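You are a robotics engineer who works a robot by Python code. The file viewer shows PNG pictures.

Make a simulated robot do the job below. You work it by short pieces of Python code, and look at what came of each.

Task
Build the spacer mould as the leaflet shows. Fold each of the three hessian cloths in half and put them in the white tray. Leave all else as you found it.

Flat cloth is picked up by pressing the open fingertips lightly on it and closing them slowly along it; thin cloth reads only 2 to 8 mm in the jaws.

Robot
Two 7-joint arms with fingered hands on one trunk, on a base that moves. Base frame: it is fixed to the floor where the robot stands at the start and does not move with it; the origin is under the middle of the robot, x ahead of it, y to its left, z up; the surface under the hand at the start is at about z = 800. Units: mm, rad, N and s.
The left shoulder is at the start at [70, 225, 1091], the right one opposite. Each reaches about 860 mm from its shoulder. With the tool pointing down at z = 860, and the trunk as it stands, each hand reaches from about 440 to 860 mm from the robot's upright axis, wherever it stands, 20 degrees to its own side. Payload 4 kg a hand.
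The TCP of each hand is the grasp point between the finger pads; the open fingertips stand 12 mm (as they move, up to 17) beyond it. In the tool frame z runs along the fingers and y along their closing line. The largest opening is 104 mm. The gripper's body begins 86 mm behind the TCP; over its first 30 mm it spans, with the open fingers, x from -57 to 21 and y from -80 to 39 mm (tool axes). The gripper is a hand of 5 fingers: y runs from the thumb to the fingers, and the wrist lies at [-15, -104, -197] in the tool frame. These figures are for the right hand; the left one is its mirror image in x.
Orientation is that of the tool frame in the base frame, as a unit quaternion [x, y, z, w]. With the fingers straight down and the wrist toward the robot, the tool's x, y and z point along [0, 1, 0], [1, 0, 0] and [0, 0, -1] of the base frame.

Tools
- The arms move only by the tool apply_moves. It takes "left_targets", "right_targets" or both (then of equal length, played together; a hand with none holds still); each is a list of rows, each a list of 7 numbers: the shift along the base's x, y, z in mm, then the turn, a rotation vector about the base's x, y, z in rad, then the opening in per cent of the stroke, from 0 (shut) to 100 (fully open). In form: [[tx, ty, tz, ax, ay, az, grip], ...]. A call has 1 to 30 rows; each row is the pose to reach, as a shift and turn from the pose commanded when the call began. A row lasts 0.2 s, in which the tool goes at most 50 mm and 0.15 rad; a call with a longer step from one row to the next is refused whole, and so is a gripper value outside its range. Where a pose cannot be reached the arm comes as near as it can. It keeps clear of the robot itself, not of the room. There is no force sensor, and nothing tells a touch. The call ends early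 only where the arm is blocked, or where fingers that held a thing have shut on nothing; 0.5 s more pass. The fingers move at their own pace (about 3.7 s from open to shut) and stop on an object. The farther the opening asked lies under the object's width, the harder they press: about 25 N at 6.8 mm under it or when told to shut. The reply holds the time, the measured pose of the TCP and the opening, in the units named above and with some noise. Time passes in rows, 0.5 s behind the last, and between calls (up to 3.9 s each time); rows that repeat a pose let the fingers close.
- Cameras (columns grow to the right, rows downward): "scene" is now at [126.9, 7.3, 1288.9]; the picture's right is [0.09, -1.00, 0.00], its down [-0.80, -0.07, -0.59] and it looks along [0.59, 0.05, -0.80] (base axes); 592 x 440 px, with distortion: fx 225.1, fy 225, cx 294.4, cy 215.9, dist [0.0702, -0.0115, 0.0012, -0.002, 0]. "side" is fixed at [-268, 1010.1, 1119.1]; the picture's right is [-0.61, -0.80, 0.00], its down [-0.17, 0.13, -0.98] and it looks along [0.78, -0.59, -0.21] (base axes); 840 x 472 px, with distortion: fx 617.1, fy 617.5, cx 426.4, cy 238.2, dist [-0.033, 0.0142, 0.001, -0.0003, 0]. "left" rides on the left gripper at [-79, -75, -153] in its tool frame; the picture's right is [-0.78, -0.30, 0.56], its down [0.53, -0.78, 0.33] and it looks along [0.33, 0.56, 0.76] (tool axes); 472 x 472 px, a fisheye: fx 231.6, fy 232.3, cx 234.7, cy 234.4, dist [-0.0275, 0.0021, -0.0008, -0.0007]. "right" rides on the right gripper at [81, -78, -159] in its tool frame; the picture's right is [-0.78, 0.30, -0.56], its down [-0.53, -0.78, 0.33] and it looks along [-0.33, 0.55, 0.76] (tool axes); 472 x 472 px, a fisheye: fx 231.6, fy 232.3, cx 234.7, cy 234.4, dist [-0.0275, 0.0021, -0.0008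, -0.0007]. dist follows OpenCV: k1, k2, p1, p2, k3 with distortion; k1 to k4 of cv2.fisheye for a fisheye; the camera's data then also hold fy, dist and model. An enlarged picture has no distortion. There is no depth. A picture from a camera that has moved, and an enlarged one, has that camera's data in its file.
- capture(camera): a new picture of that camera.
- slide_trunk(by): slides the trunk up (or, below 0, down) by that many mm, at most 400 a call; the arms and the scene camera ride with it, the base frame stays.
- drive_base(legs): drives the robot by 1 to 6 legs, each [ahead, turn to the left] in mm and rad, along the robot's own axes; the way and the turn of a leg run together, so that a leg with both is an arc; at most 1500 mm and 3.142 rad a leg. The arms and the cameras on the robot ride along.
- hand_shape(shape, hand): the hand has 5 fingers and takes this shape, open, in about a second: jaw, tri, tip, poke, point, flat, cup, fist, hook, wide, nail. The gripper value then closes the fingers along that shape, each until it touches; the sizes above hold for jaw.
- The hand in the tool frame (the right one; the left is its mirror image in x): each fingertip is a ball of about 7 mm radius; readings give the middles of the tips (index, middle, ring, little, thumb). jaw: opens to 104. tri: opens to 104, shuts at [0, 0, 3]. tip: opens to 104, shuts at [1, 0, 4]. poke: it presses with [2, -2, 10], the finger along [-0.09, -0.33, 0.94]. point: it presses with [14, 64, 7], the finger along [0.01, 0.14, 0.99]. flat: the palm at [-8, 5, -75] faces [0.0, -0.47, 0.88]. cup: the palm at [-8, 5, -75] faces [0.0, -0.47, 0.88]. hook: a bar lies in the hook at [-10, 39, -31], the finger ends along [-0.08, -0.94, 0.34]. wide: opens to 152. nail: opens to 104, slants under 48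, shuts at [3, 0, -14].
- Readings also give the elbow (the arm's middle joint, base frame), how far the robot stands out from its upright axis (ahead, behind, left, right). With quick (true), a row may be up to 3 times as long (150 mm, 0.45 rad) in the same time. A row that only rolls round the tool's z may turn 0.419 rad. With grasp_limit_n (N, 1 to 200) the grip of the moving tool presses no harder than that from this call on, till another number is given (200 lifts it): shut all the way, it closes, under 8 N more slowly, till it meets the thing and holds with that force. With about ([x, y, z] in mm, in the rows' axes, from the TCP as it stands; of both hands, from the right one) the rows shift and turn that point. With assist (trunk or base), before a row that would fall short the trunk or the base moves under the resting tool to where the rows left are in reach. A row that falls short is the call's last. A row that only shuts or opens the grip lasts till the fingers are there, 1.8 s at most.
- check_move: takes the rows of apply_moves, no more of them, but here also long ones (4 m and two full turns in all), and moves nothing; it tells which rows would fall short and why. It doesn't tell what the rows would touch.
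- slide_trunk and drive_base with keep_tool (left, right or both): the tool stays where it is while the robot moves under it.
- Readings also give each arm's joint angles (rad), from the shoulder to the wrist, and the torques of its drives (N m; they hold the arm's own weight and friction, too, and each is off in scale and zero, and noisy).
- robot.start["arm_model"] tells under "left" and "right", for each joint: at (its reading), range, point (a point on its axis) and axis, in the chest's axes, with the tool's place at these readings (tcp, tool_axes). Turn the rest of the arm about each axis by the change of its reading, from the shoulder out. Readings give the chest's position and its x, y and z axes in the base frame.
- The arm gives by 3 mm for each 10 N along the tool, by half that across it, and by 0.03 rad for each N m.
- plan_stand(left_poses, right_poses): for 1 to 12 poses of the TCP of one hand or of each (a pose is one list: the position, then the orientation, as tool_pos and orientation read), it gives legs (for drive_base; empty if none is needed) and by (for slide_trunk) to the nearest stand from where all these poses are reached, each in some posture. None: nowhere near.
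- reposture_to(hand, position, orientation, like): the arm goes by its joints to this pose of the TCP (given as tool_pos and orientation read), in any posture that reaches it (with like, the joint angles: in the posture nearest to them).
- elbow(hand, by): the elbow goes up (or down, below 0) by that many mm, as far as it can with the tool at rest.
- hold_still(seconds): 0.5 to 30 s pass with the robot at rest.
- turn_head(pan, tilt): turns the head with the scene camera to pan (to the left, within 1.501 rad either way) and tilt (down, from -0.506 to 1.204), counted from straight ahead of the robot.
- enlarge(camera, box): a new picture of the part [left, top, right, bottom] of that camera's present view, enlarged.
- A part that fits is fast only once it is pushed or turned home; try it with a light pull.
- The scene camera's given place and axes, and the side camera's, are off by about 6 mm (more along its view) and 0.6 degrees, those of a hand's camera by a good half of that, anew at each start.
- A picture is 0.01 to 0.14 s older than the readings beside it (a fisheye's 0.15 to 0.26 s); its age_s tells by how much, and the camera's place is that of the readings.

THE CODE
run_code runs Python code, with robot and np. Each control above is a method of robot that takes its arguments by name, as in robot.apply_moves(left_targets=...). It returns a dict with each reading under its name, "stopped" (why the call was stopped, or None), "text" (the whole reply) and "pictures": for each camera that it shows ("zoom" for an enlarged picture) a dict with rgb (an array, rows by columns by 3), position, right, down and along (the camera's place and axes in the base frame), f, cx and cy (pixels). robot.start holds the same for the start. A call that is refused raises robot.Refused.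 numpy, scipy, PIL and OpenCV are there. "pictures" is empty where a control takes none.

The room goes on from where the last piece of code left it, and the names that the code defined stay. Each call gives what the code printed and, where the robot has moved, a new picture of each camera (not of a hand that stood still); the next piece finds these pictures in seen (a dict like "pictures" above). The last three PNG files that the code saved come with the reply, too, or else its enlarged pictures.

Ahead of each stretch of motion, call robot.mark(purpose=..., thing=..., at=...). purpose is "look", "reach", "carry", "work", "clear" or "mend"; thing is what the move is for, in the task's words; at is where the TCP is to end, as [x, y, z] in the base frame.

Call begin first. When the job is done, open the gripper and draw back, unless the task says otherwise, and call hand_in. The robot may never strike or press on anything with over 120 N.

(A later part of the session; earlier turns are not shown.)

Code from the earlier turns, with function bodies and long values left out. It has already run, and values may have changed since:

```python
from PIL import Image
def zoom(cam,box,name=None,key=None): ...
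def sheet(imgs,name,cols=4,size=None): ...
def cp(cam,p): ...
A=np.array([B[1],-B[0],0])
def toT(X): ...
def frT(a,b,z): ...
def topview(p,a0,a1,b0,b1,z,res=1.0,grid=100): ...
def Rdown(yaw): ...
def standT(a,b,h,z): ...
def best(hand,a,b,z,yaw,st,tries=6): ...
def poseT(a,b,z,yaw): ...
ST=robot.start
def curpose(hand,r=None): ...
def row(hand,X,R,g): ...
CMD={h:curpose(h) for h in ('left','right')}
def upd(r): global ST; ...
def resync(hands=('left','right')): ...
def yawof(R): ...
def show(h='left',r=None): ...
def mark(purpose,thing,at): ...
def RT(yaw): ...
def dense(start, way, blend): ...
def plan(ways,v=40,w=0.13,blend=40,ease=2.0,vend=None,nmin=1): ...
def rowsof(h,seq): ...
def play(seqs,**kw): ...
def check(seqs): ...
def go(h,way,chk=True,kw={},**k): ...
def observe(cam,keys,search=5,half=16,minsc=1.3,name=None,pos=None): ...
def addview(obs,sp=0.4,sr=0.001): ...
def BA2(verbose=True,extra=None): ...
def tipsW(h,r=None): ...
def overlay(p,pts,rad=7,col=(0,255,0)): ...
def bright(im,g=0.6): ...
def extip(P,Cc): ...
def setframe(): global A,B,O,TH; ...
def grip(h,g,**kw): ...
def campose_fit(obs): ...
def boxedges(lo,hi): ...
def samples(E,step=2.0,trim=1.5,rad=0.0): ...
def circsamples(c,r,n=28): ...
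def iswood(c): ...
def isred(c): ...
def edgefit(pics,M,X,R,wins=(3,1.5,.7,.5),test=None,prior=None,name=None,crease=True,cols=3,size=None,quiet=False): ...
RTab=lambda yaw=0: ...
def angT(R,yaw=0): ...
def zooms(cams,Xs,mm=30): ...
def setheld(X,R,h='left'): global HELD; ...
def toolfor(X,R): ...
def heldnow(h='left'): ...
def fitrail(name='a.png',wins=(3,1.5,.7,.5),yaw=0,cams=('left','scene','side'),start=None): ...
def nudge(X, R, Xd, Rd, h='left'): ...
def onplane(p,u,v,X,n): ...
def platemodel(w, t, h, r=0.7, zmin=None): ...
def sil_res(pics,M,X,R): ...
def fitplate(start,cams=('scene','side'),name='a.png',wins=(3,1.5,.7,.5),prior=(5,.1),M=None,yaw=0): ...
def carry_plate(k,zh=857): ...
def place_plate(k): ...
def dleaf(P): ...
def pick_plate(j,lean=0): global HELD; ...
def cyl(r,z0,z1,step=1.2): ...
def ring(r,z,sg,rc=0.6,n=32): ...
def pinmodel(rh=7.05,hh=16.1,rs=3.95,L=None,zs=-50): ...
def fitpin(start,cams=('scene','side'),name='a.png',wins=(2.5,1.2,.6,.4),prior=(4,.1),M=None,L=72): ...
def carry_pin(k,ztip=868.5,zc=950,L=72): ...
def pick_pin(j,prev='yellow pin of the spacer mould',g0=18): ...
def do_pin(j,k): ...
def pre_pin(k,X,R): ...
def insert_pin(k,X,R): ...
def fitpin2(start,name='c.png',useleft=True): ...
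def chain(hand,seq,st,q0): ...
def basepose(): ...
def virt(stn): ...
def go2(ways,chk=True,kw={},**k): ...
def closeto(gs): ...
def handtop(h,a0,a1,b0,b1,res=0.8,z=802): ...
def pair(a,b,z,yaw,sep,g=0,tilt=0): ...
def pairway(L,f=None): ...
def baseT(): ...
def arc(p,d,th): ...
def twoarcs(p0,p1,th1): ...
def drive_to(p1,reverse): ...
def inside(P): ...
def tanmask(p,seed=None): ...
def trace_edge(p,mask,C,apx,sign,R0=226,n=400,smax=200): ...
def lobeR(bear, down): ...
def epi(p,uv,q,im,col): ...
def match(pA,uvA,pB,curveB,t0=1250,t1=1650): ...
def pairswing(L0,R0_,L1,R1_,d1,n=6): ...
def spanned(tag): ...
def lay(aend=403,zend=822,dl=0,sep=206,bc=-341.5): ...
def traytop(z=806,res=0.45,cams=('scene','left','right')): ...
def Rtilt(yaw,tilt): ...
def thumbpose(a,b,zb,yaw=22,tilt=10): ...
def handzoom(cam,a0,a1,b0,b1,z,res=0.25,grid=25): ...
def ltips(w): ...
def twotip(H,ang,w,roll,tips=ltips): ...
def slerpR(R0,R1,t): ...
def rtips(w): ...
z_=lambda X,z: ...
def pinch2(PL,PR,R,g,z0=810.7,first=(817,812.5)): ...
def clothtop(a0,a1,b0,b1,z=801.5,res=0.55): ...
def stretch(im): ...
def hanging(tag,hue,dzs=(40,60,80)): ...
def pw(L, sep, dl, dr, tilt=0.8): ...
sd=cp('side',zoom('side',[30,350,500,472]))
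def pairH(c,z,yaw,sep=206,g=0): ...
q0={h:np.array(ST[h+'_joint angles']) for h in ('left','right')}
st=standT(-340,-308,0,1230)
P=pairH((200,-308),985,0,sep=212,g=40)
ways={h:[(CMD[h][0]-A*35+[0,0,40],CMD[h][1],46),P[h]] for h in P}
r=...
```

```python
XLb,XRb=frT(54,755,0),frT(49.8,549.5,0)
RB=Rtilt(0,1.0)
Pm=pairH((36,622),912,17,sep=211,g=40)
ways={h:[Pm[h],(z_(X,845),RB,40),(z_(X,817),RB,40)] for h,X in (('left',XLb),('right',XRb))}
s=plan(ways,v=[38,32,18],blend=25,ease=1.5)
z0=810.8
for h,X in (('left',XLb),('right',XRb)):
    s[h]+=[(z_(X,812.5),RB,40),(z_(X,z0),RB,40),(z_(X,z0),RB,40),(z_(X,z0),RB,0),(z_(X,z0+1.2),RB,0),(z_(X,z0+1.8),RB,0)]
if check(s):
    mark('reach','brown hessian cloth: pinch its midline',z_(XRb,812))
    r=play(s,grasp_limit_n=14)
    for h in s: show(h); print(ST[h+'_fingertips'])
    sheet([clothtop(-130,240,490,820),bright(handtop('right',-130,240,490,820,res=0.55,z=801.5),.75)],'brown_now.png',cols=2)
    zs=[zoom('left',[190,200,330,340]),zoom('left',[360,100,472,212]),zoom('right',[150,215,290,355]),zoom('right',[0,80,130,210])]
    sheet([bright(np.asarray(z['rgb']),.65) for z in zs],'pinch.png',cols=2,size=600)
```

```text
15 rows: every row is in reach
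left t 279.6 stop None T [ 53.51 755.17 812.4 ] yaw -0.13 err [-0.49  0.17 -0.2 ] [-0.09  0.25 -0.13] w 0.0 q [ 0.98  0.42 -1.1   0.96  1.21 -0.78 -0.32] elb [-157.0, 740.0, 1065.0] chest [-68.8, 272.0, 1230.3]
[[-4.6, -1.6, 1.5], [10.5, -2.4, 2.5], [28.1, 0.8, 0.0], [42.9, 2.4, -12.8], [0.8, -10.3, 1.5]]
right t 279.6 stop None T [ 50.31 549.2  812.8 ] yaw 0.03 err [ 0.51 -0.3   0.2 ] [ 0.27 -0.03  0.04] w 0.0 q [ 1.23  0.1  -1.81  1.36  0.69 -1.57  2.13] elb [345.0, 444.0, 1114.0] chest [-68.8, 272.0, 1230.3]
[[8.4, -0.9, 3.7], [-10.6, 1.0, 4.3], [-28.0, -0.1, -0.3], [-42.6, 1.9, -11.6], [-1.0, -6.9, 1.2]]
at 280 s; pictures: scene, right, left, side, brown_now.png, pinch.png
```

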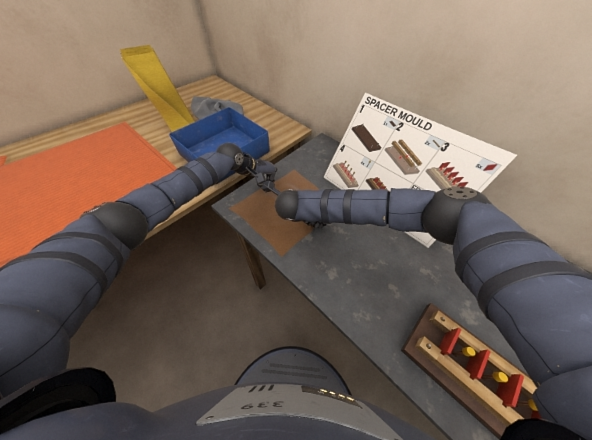

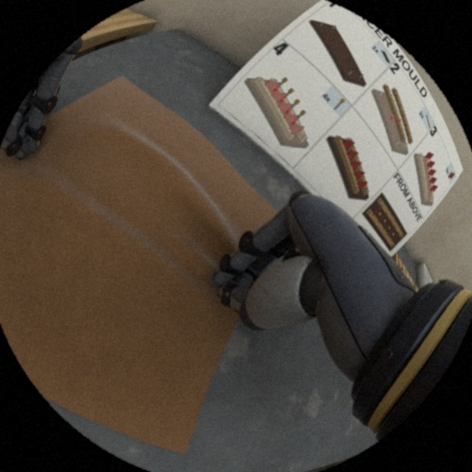

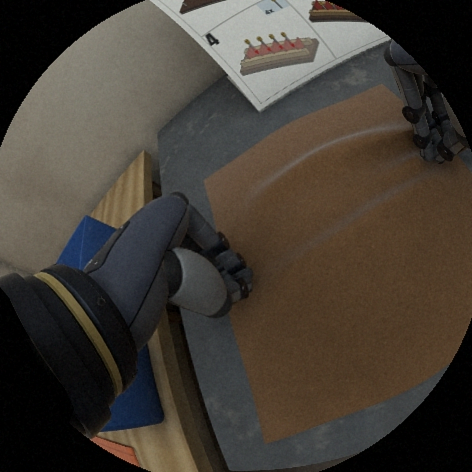

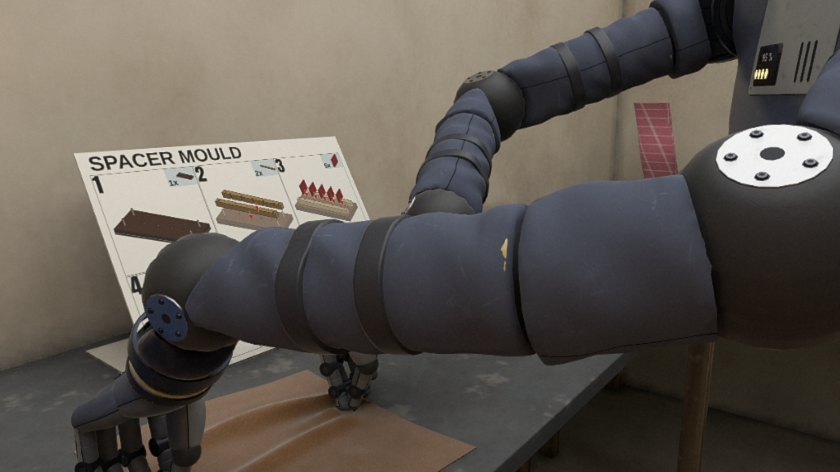

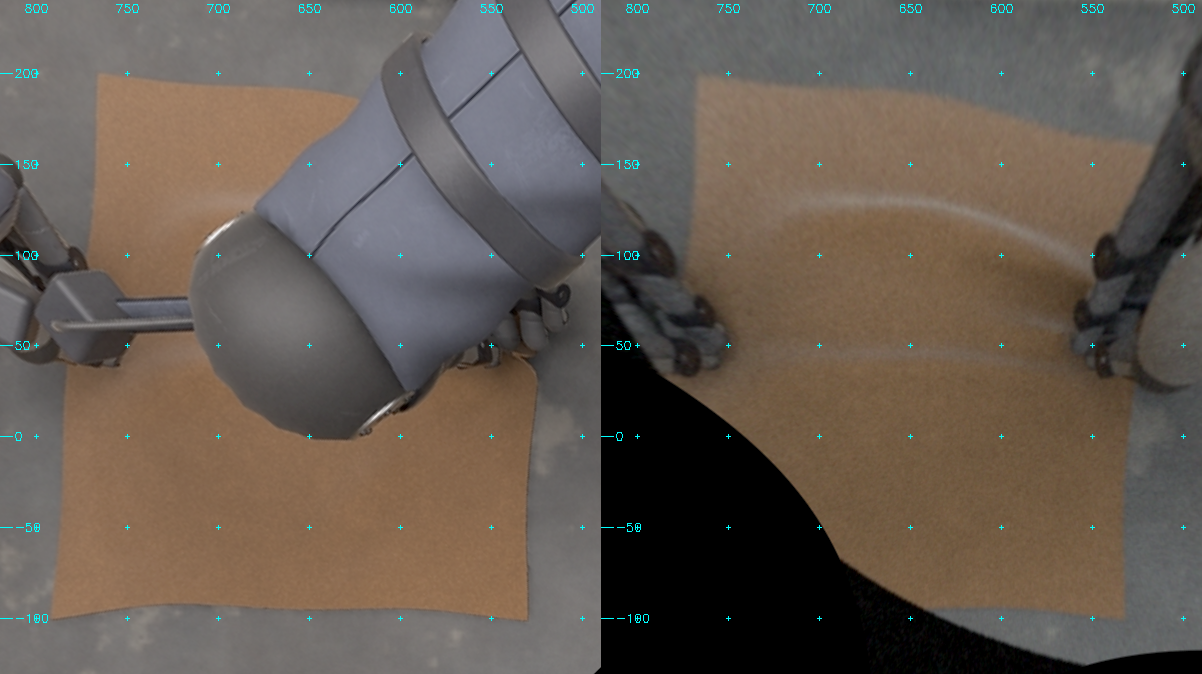

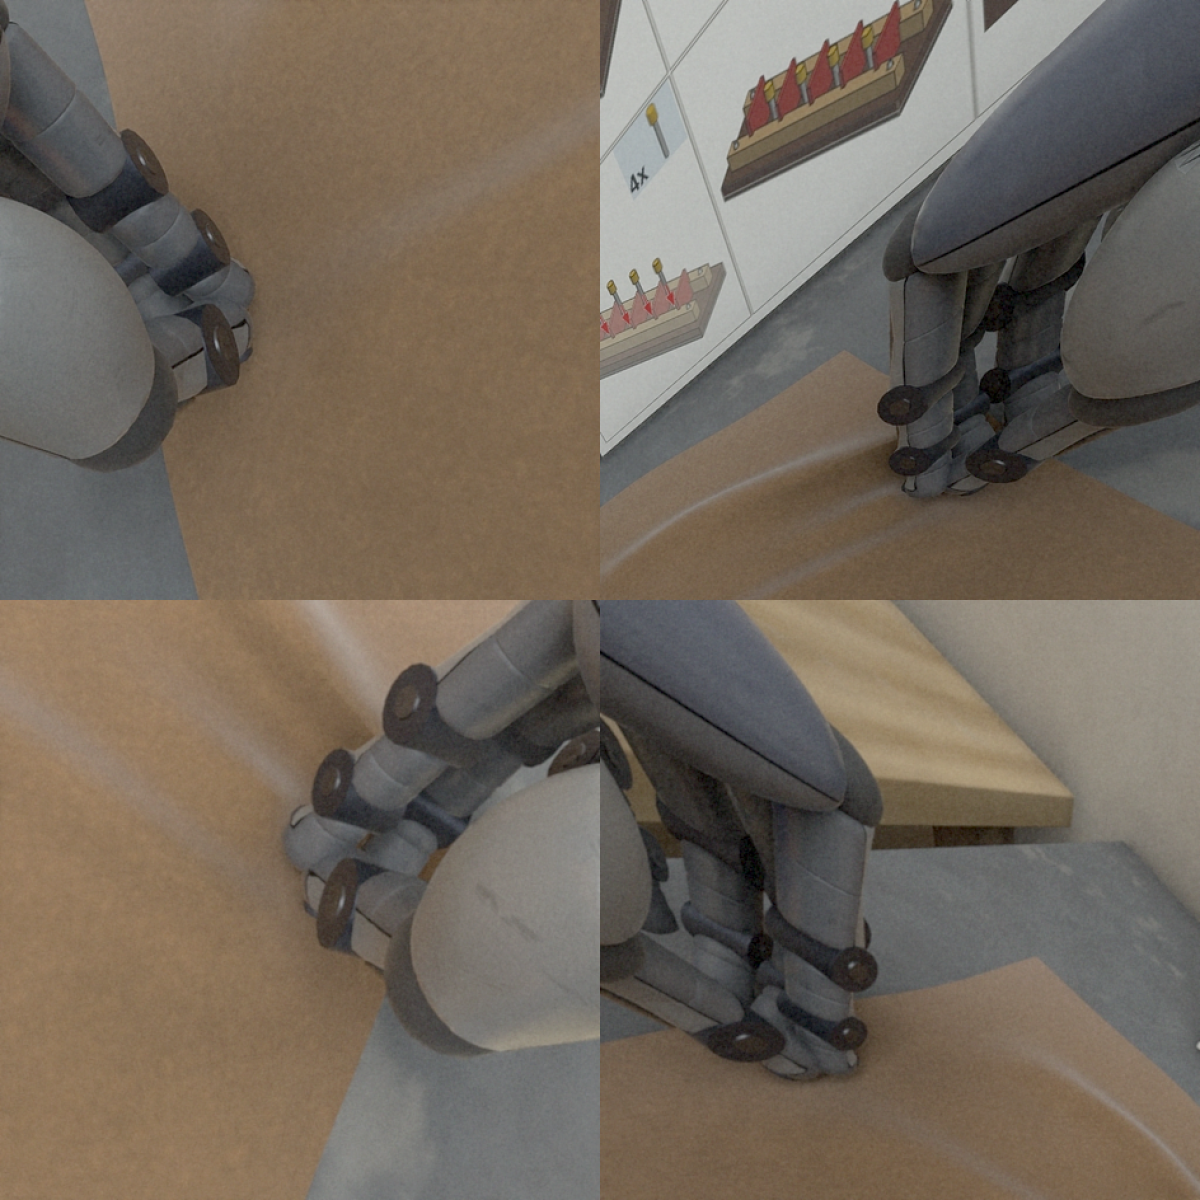

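```python
z=zoom('side',[170,340,490,472]); Image.fromarray(stretch(z['rgb'])).save('side_b.png')
z2=zoom('scene',[270,190,350,250]); 
z3=zoom('right',[120,130,330,340]); z4=zoom('left',[300,70,472,242])
sheet([stretch(z2['rgb']),stretch(z3['rgb']),stretch(z4['rgb']),bright(handtop('left',-130,240,490,820,res=0.55,z=801.5),.75)],'pinch.png',cols=2,size=650)
print(ST['left_joint torques'],ST['right_joint torques'],ST['chest axes'])
```

```text
[17.83, 2.57, 6.02, 4.11, 0.26, 0.74, 0.09] [16.69, -3.43, 7.23, 2.32, -0.2, -0.35, -0.08] [[0.5769, 0.8168, -0.0001], [-0.8168, 0.5769, 0.0], [0.0001, 0.0001, 1.0]]
at 280 s; pictures: side_b.png, pinch.png
```

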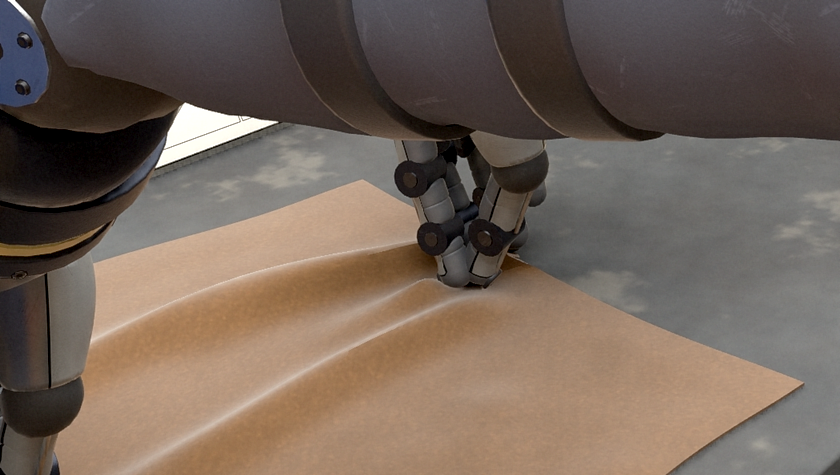

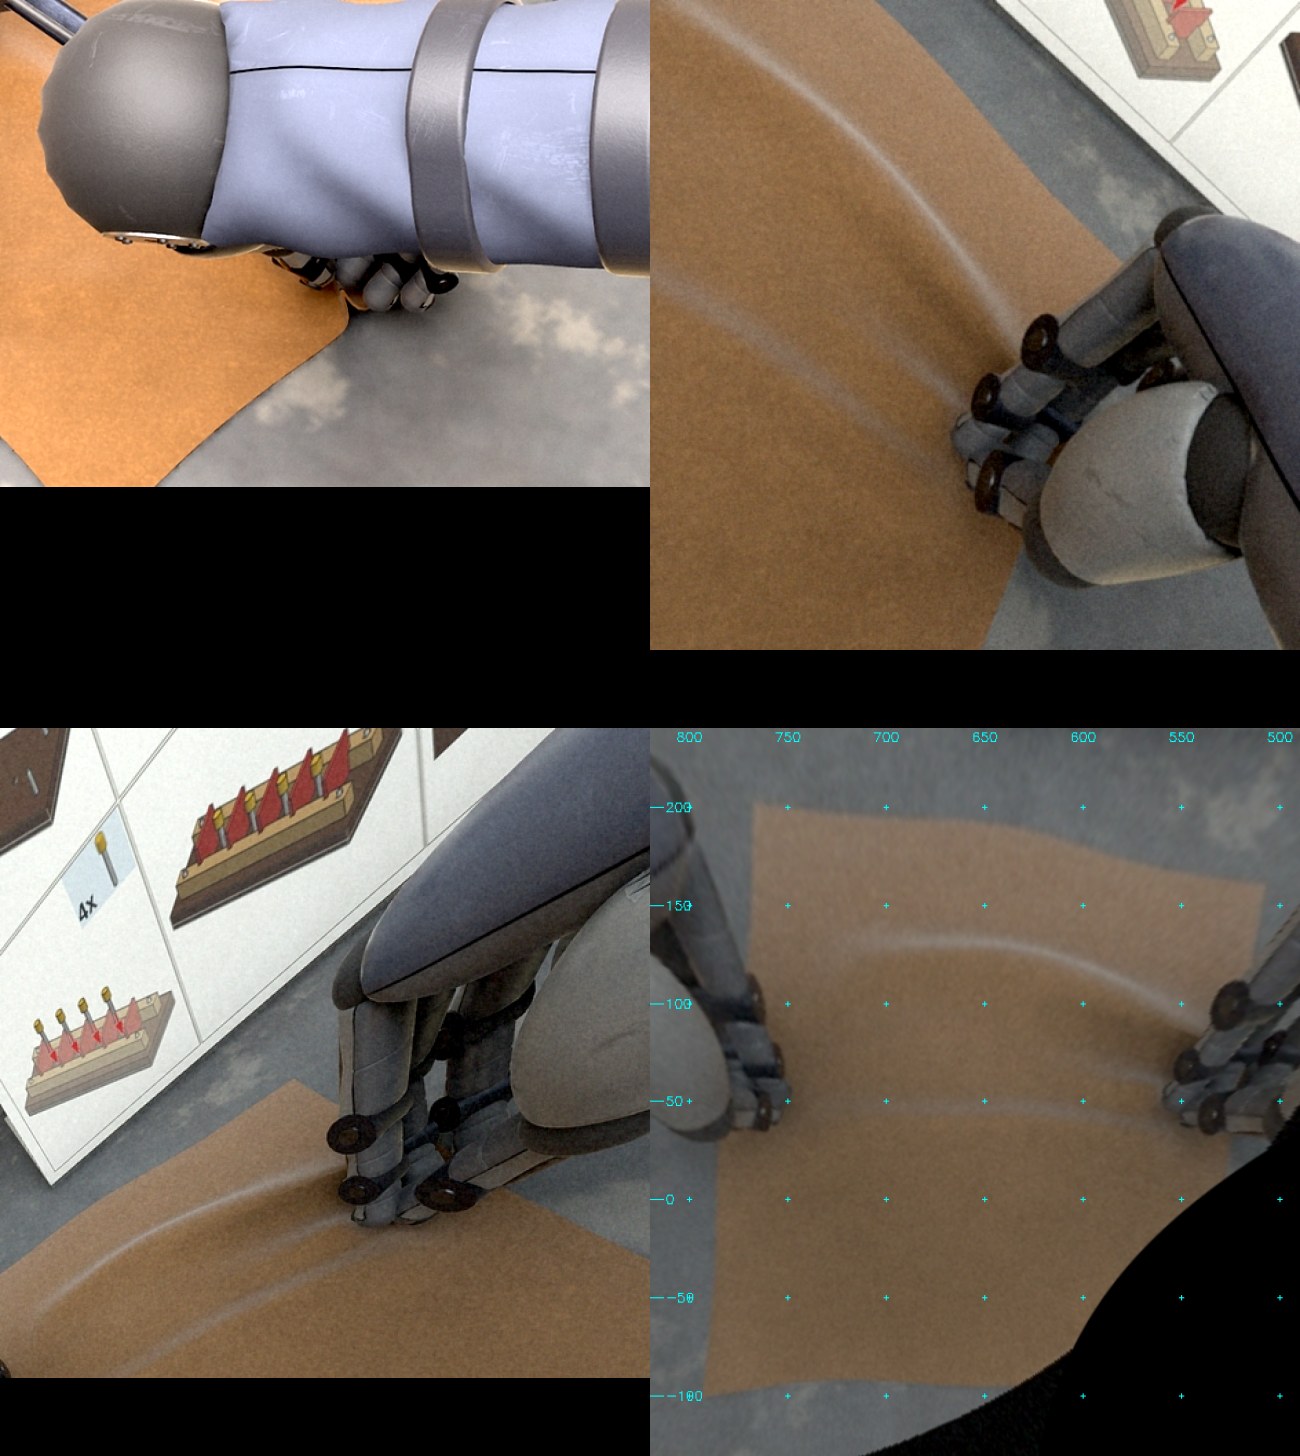

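```python
mark('mend','brown hessian cloth: open for a new pinch',z_(XRb,826))
seq={h:[(z_(X,z),RB,76) for z in (814.5,816.5,818.5,820.5,822,823.5,824.5,825,825.4,825.7,826,826.2)] for h,X in (('left',XLb),('right',XRb))}
r=play(seq)
for h in seq: show(h); print(ST[h+'_fingertips'])
sheet([bright(handtop(h,-130,240,490,820,res=0.55,z=801.5),.75) for h in ('left','right')],'brown_now.png',cols=2)
z=zoom('side',[170,340,490,472]); Image.fromarray(stretch(z['rgb'])).save('side_b.png')
```

```text
left t 282.4 stop None T [ 53.46 754.97 826.8 ] yaw -0.13 err [-0.54 -0.03  0.6 ] [-0.09  0.25 -0.13] w 81.5 q [ 0.99  0.44 -1.1   1.    1.2  -0.81 -0.28] elb [-162.0, 744.0, 1070.0] chest [-68.9, 272.1, 1230.4]
[[-5.7, 46.0, 3.6], [12.0, 47.2, 4.2], [26.0, 46.4, 0.5], [41.8, 44.9, -12.8], [-0.6, -47.8, 3.2]]
right t 282.4 stop None T [ 49.5  549.64 826.  ] yaw 0.03 err [-0.3   0.14 -0.2 ] [ 0.27 -0.03  0.04] w 78.8 q [ 1.26  0.1  -1.82  1.39  0.72 -1.59  2.14] elb [348.0, 446.0, 1124.0] chest [-68.9, 272.1, 1230.4]
[[5.9, 45.8, 3.6], [-11.3, 46.5, 3.7], [-28.4, 47.1, 0.4], [-42.6, 47.9, -13.6], [0.3, -47.8, 3.6]]
at 282 s; pictures: scene, right, left, side, brown_now.png, side_b.png
```

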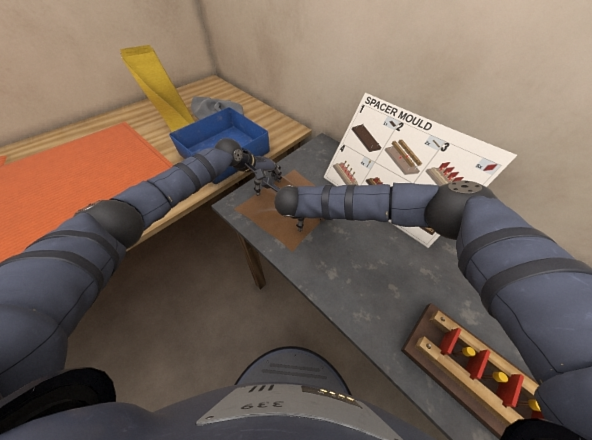

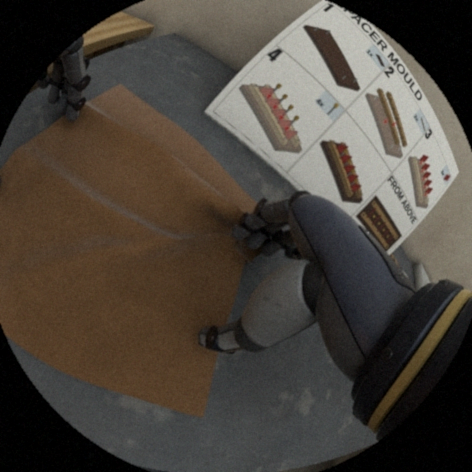

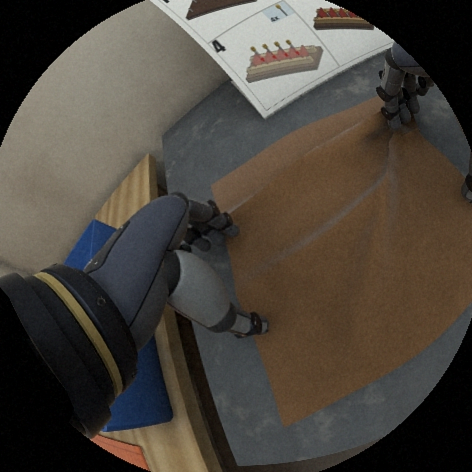

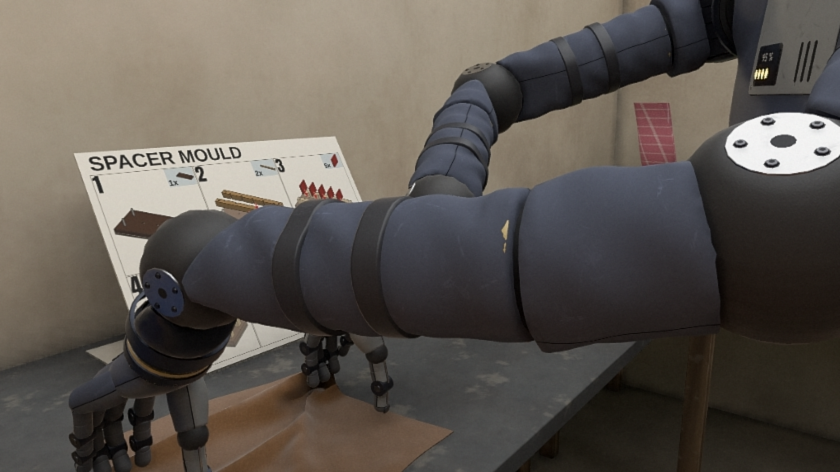

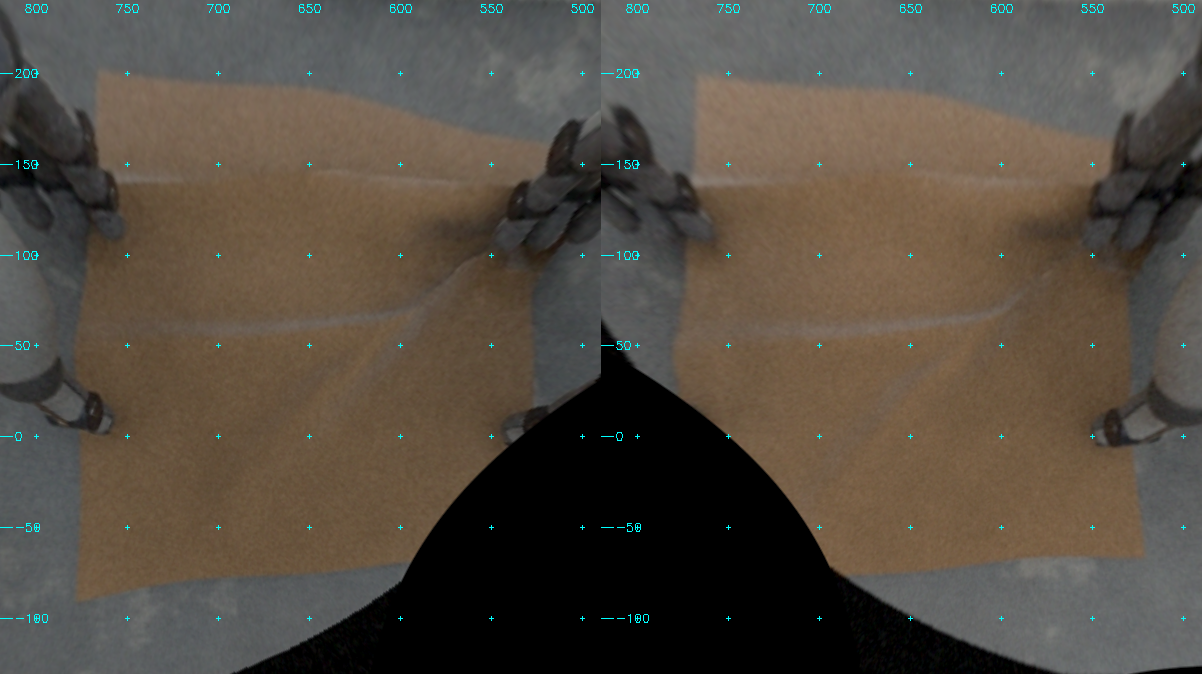

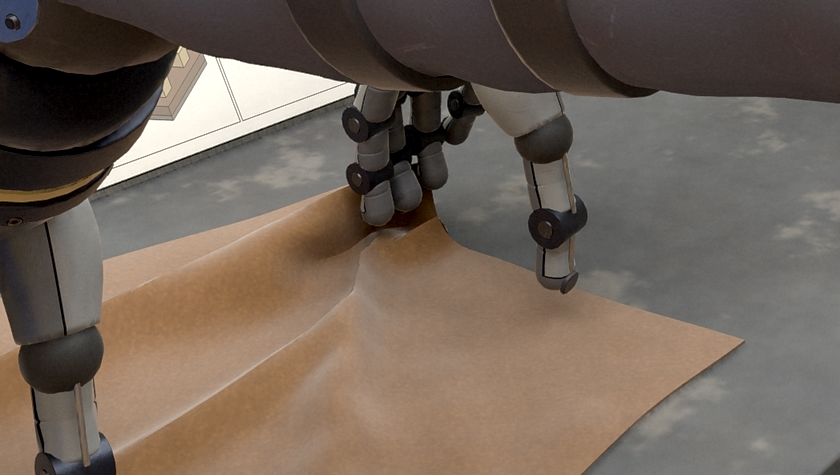

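```python
TH_={'left':np.array([0,-47.6,2.8]),'right':np.array([0,-47.4,2.8])}
def thp(h,a,b,zc,tilt,yaw=0):
    R=Rtilt(yaw,tilt); return (frT(a,b,zc)-R@TH_[h],R,76)
ways={'left':[thp('left',5,755,819,7),thp('left',4,755,808.2,9),thp('left',-32,776.5,808.2,9,-2)],
      'right':[thp('right',1,550,822,13),thp('right',0,550,808.2,15),thp('right',-73,566,808.2,12,-2)]}
s=plan(ways,v=[14,7,13],blend=2,ease=1.2)
if check(s):
    mark('mend','brown hessian cloth: smooth it flat',ways['right'][-1][0])
    r=play(s)
    for h in s: show(h); print(ST[h+'_fingertips'],toT(tipsW(h)[4]))
    sheet([bright(handtop(h,-170,230,490,840,res=0.55,z=801.5),.75) for h in ('left','right')],'brown_now.png',cols=2)
    z=zoom('side',[170,340,560,472]); Image.fromarray(stretch(z['rgb'])).save('side_b.png')
    print(robot.capture(camera='side').keys())
```

```text
10 rows: every row is in reach
left t 284.8 stop None T [ 14.51 774.44 819.3 ] yaw -1.88 err [-0.03 -0.43  0.89] [-0.01  0.33  0.13] w 78.6 q [ 0.87  0.59 -1.04  1.14  1.35 -0.66 -0.45] elb [-222.0, 740.0, 1056.9] chest [-68.6, 271.4, 1231.4]
[[-5.7, 46.0, 3.6], [12.0, 47.2, 4.2], [26.0, 46.4, 0.5], [42.3, 45.3, -14.2], [-0.6, -47.8, 3.2]] [-32.25 775.38 808.93]
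right t 284.8 stop None T [-26.32 563.85 821.7 ] yaw -1.92 err [ 0.93 -0.56  0.91] [-0.08 -0.03  0.07] w 79.1 q [ 0.99 -0.1  -1.65  1.32  0.3  -1.91  2.12] elb [270.0, 451.0, 1050.0] chest [-68.6, 271.4, 1231.4]
[[5.9, 45.8, 3.6], [-11.3, 46.5, 3.7], [-28.4, 47.1, 0.4], [-42.6, 47.9, -13.6], [-1.6, -46.2, 3.1]] [-70.89 563.73 809.06]
dict_keys(['stopped', 'text', 'taken', 'pictures'])
at 285 s; pictures: scene, right, left, side, brown_now.png, side_b.png
```

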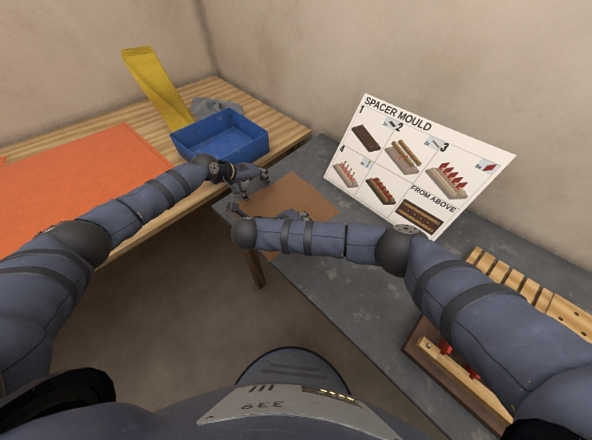

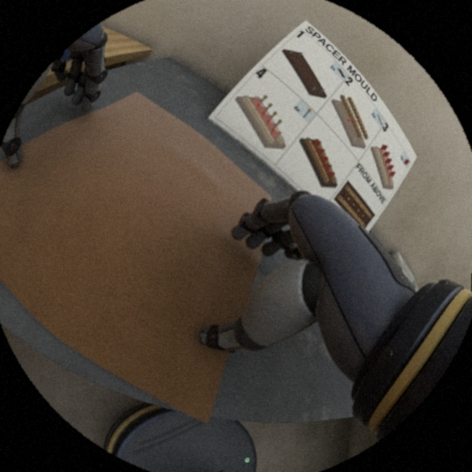

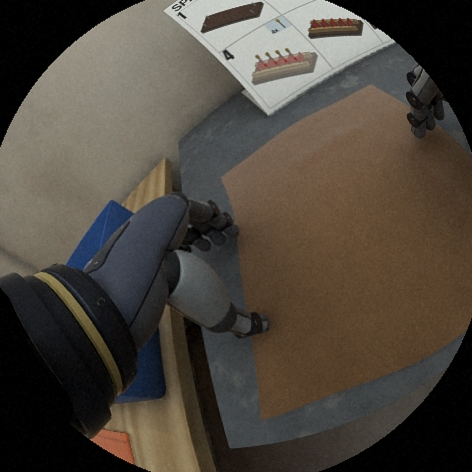

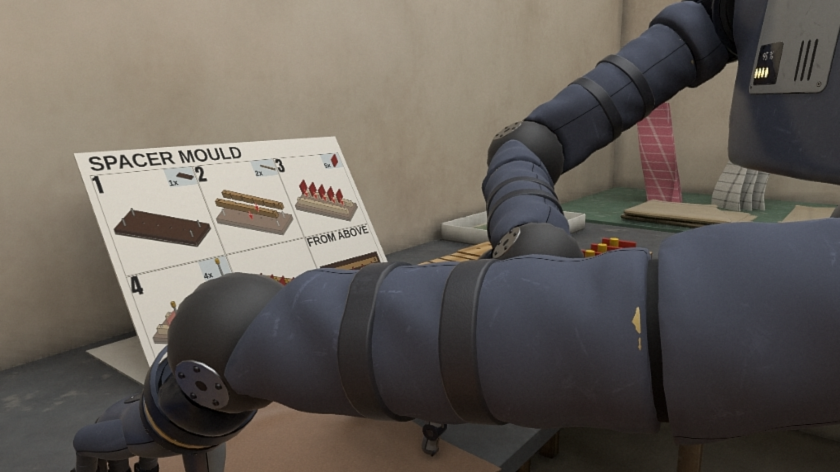

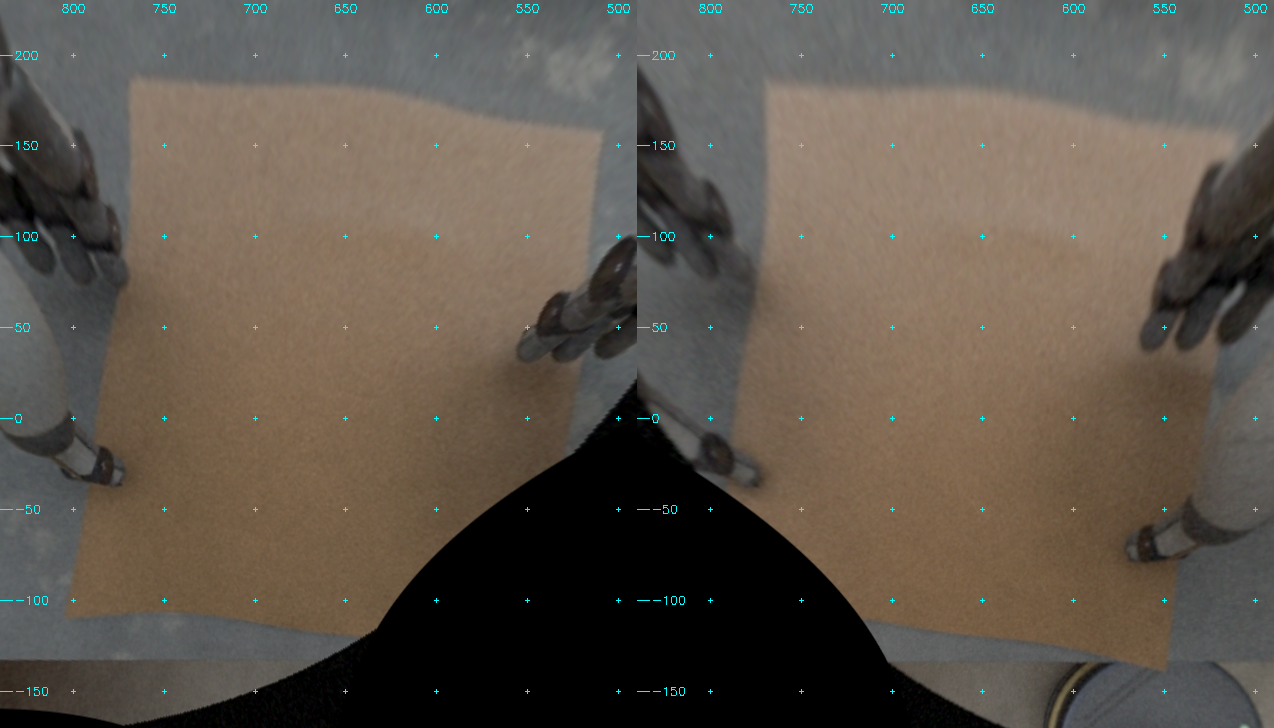

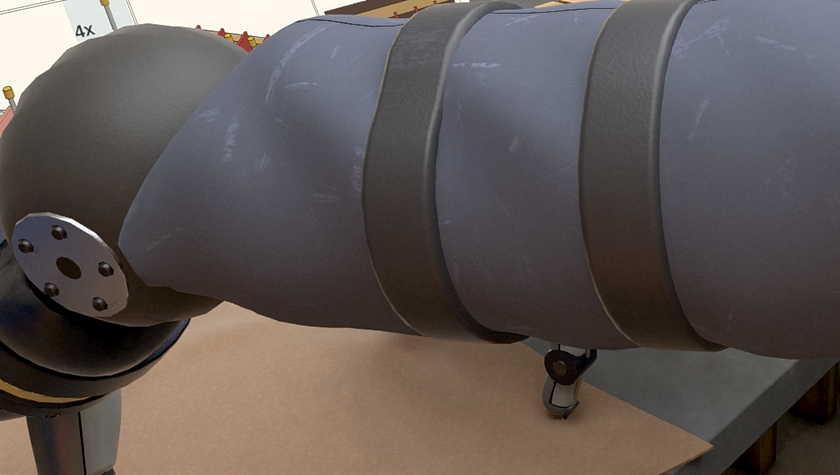

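```python
ims=[handzoom('left',-135,-85,778,828,801.5,0.15,10),handzoom('right',-165,-115,524,574,801.5,0.15,10),handzoom('left',160,210,744,794,801.5,0.15,10),handzoom('right',160,210,744,794,801.5,0.15,10),handzoom('scene',160,210,744,794,801.5,0.15,10),handzoom('scene',135,185,484,534,801.5,0.15,10),handzoom('left',135,185,484,534,801.5,0.15,10)]
sheet(ims,'corner.png',cols=4)
def pairT(c,z,yaw,tilt,sep=205.5,g=0):
    Rz=RTab(yaw); C=frT(c[0],c[1],z); R=Rtilt(yaw,tilt)
    return {'left':(C+Rz[:,1]*sep/2,R,g),'right':(C-Rz[:,1]*sep/2,R,g)}
bt=baseT(); hd=np.degrees(bt[2]); u=np.array([np.cos(bt[2]),np.sin(bt[2])]); st=standT(bt[0],bt[1],bt[2],1231)
q0={h:np.array(ST[h+'_joint angles']) for h in ('left','right')}
for rr,zz,tl in [(640,1050,70),(640,1080,75),(600,1050,70),(680,1060,80)]:
    L=[pairT((27,657),811,-6.6,1),pairT((27,657),930,-6.6,1),pairT((45,645),990,15,30),pairT(bt[:2]+u*rr,zz,hd,tl)]
    print(rr,zz,tl,[chain(h,[(p[h][0],p[h][1]) for p in L],st,q0[h]) for h in ('left','right')])
```

```text
640 1050 70 [[(0.83, 1056), (0.93, 1100), (0.73, 1052), (0.64, 926)], [(0.21, 1050), (0.27, 1212), (0.09, 1176), (0.68, 1019)]]
640 1080 75 [[(0.83, 1056), (0.93, 1100), (0.73, 1052), (0.63, 928)], [(0.21, 1050), (0.27, 1212), (0.09, 1176), (0.67, 1024)]]
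600 1050 70 [[(0.83, 1056), (0.93, 1100), (0.73, 1052), (0.55, 918)], [(0.21, 1050), (0.27, 1212), (0.09, 1176), (0.55, 1008)]]
680 1060 80 [[(0.83, 1056), (0.93, 1100), (0.73, 1052), (0.15, 925)], [(0.21, 1050), (0.27, 1212), (0.09, 1176), (0.9, 1019)]]
at 285 s; pictures: corner.png
```

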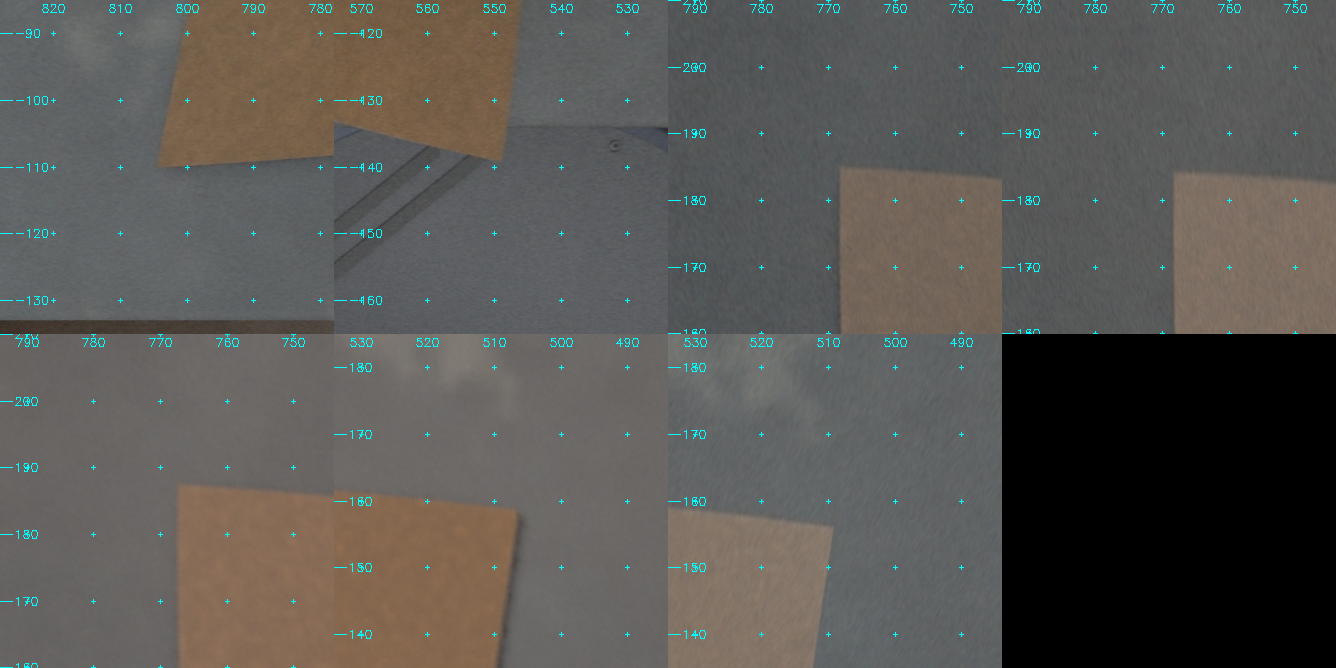

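```python
YB=-6.5; RB=Rtilt(YB,0.7)
PB={'left':frT(36.4,752.8,0),'right':frT(13.3,548.8,0)}
seq={}
for h in PB:
    X,R=CMD[h]; T=PB[h]
    seq[h]=[(X+[0,0,5],R,75),(z_(X+(T-X)*0.3,827),slerpR(R,RB,.35),73),(z_(X+(T-X)*0.75,825),slerpR(R,RB,.75),73),(z_(T,821),RB,73),(z_(T,816),RB,73),(z_(T,812.5),RB,73),(z_(T,810.7),RB,73),(z_(T,810.7),RB,73),(z_(T,810.7),RB,0)]+[(z_(T,810.7+d),RB,0) for d in (0.3,0.6,0.9,1.3,1.8)]
if check(seq):
    mark('reach','brown hessian cloth: pinch its midline',z_(PB['right'],812))
    r=play(seq,grasp_limit_n=14)
    for h in seq: show(h); print(ST[h+'_fingertips'])
    sheet([bright(handtop(h,-170,230,490,840,res=0.55,z=801.5),.75) for h in ('left','right')],'brown_now.png',cols=2)
    zs=[zoom('left',[190,200,330,340]),zoom('left',[360,100,472,212]),zoom('right',[150,215,290,355]),zoom('right',[0,80,130,210])]
    sheet([bright(np.asarray(z['rgb']),.65) for z in zs],'pinch.png',cols=2,size=600)
    z=zoom('side',[170,340,560,472]); Image.fromarray(stretch(z['rgb'])).save('side_b.png')
```

```text
14 rows: every row is in reach
left t 291.5 stop None T [ 36.23 752.94 812.3 ] yaw -6.32 err [-0.17  0.14 -0.2 ] [0.1  0.06 0.18] w 0.0 q [ 0.96  0.46 -1.1   0.99  1.31 -0.81 -0.47] elb [-172.0, 742.0, 1066.0] chest [-68.9, 272.0, 1231.3]
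[[-6.1, 5.6, 2.7], [10.3, 0.9, 1.9], [28.2, 0.5, 0.0], [42.7, 43.8, -11.9], [0.4, -3.0, 0.8]]
right t 291.5 stop None T [ 13.02 548.64 812.8 ] yaw -6.57 err [-0.28 -0.16  0.3 ] [ 0.11 -0.1  -0.07] w 6.2 q [ 0.98  0.04 -1.5   1.35  0.41 -1.81  2.06] elb [308.0, 427.0, 1047.0] chest [-68.9, 272.0, 1231.3]
[[6.1, -1.8, 2.3], [-11.2, 8.1, 3.1], [-26.6, -1.1, 0.1], [-42.3, 43.0, -11.8], [-2.3, -9.6, 0.0]]
at 292 s; pictures: scene, right, left, side, brown_now.png, pinch.png, side_b.png
```

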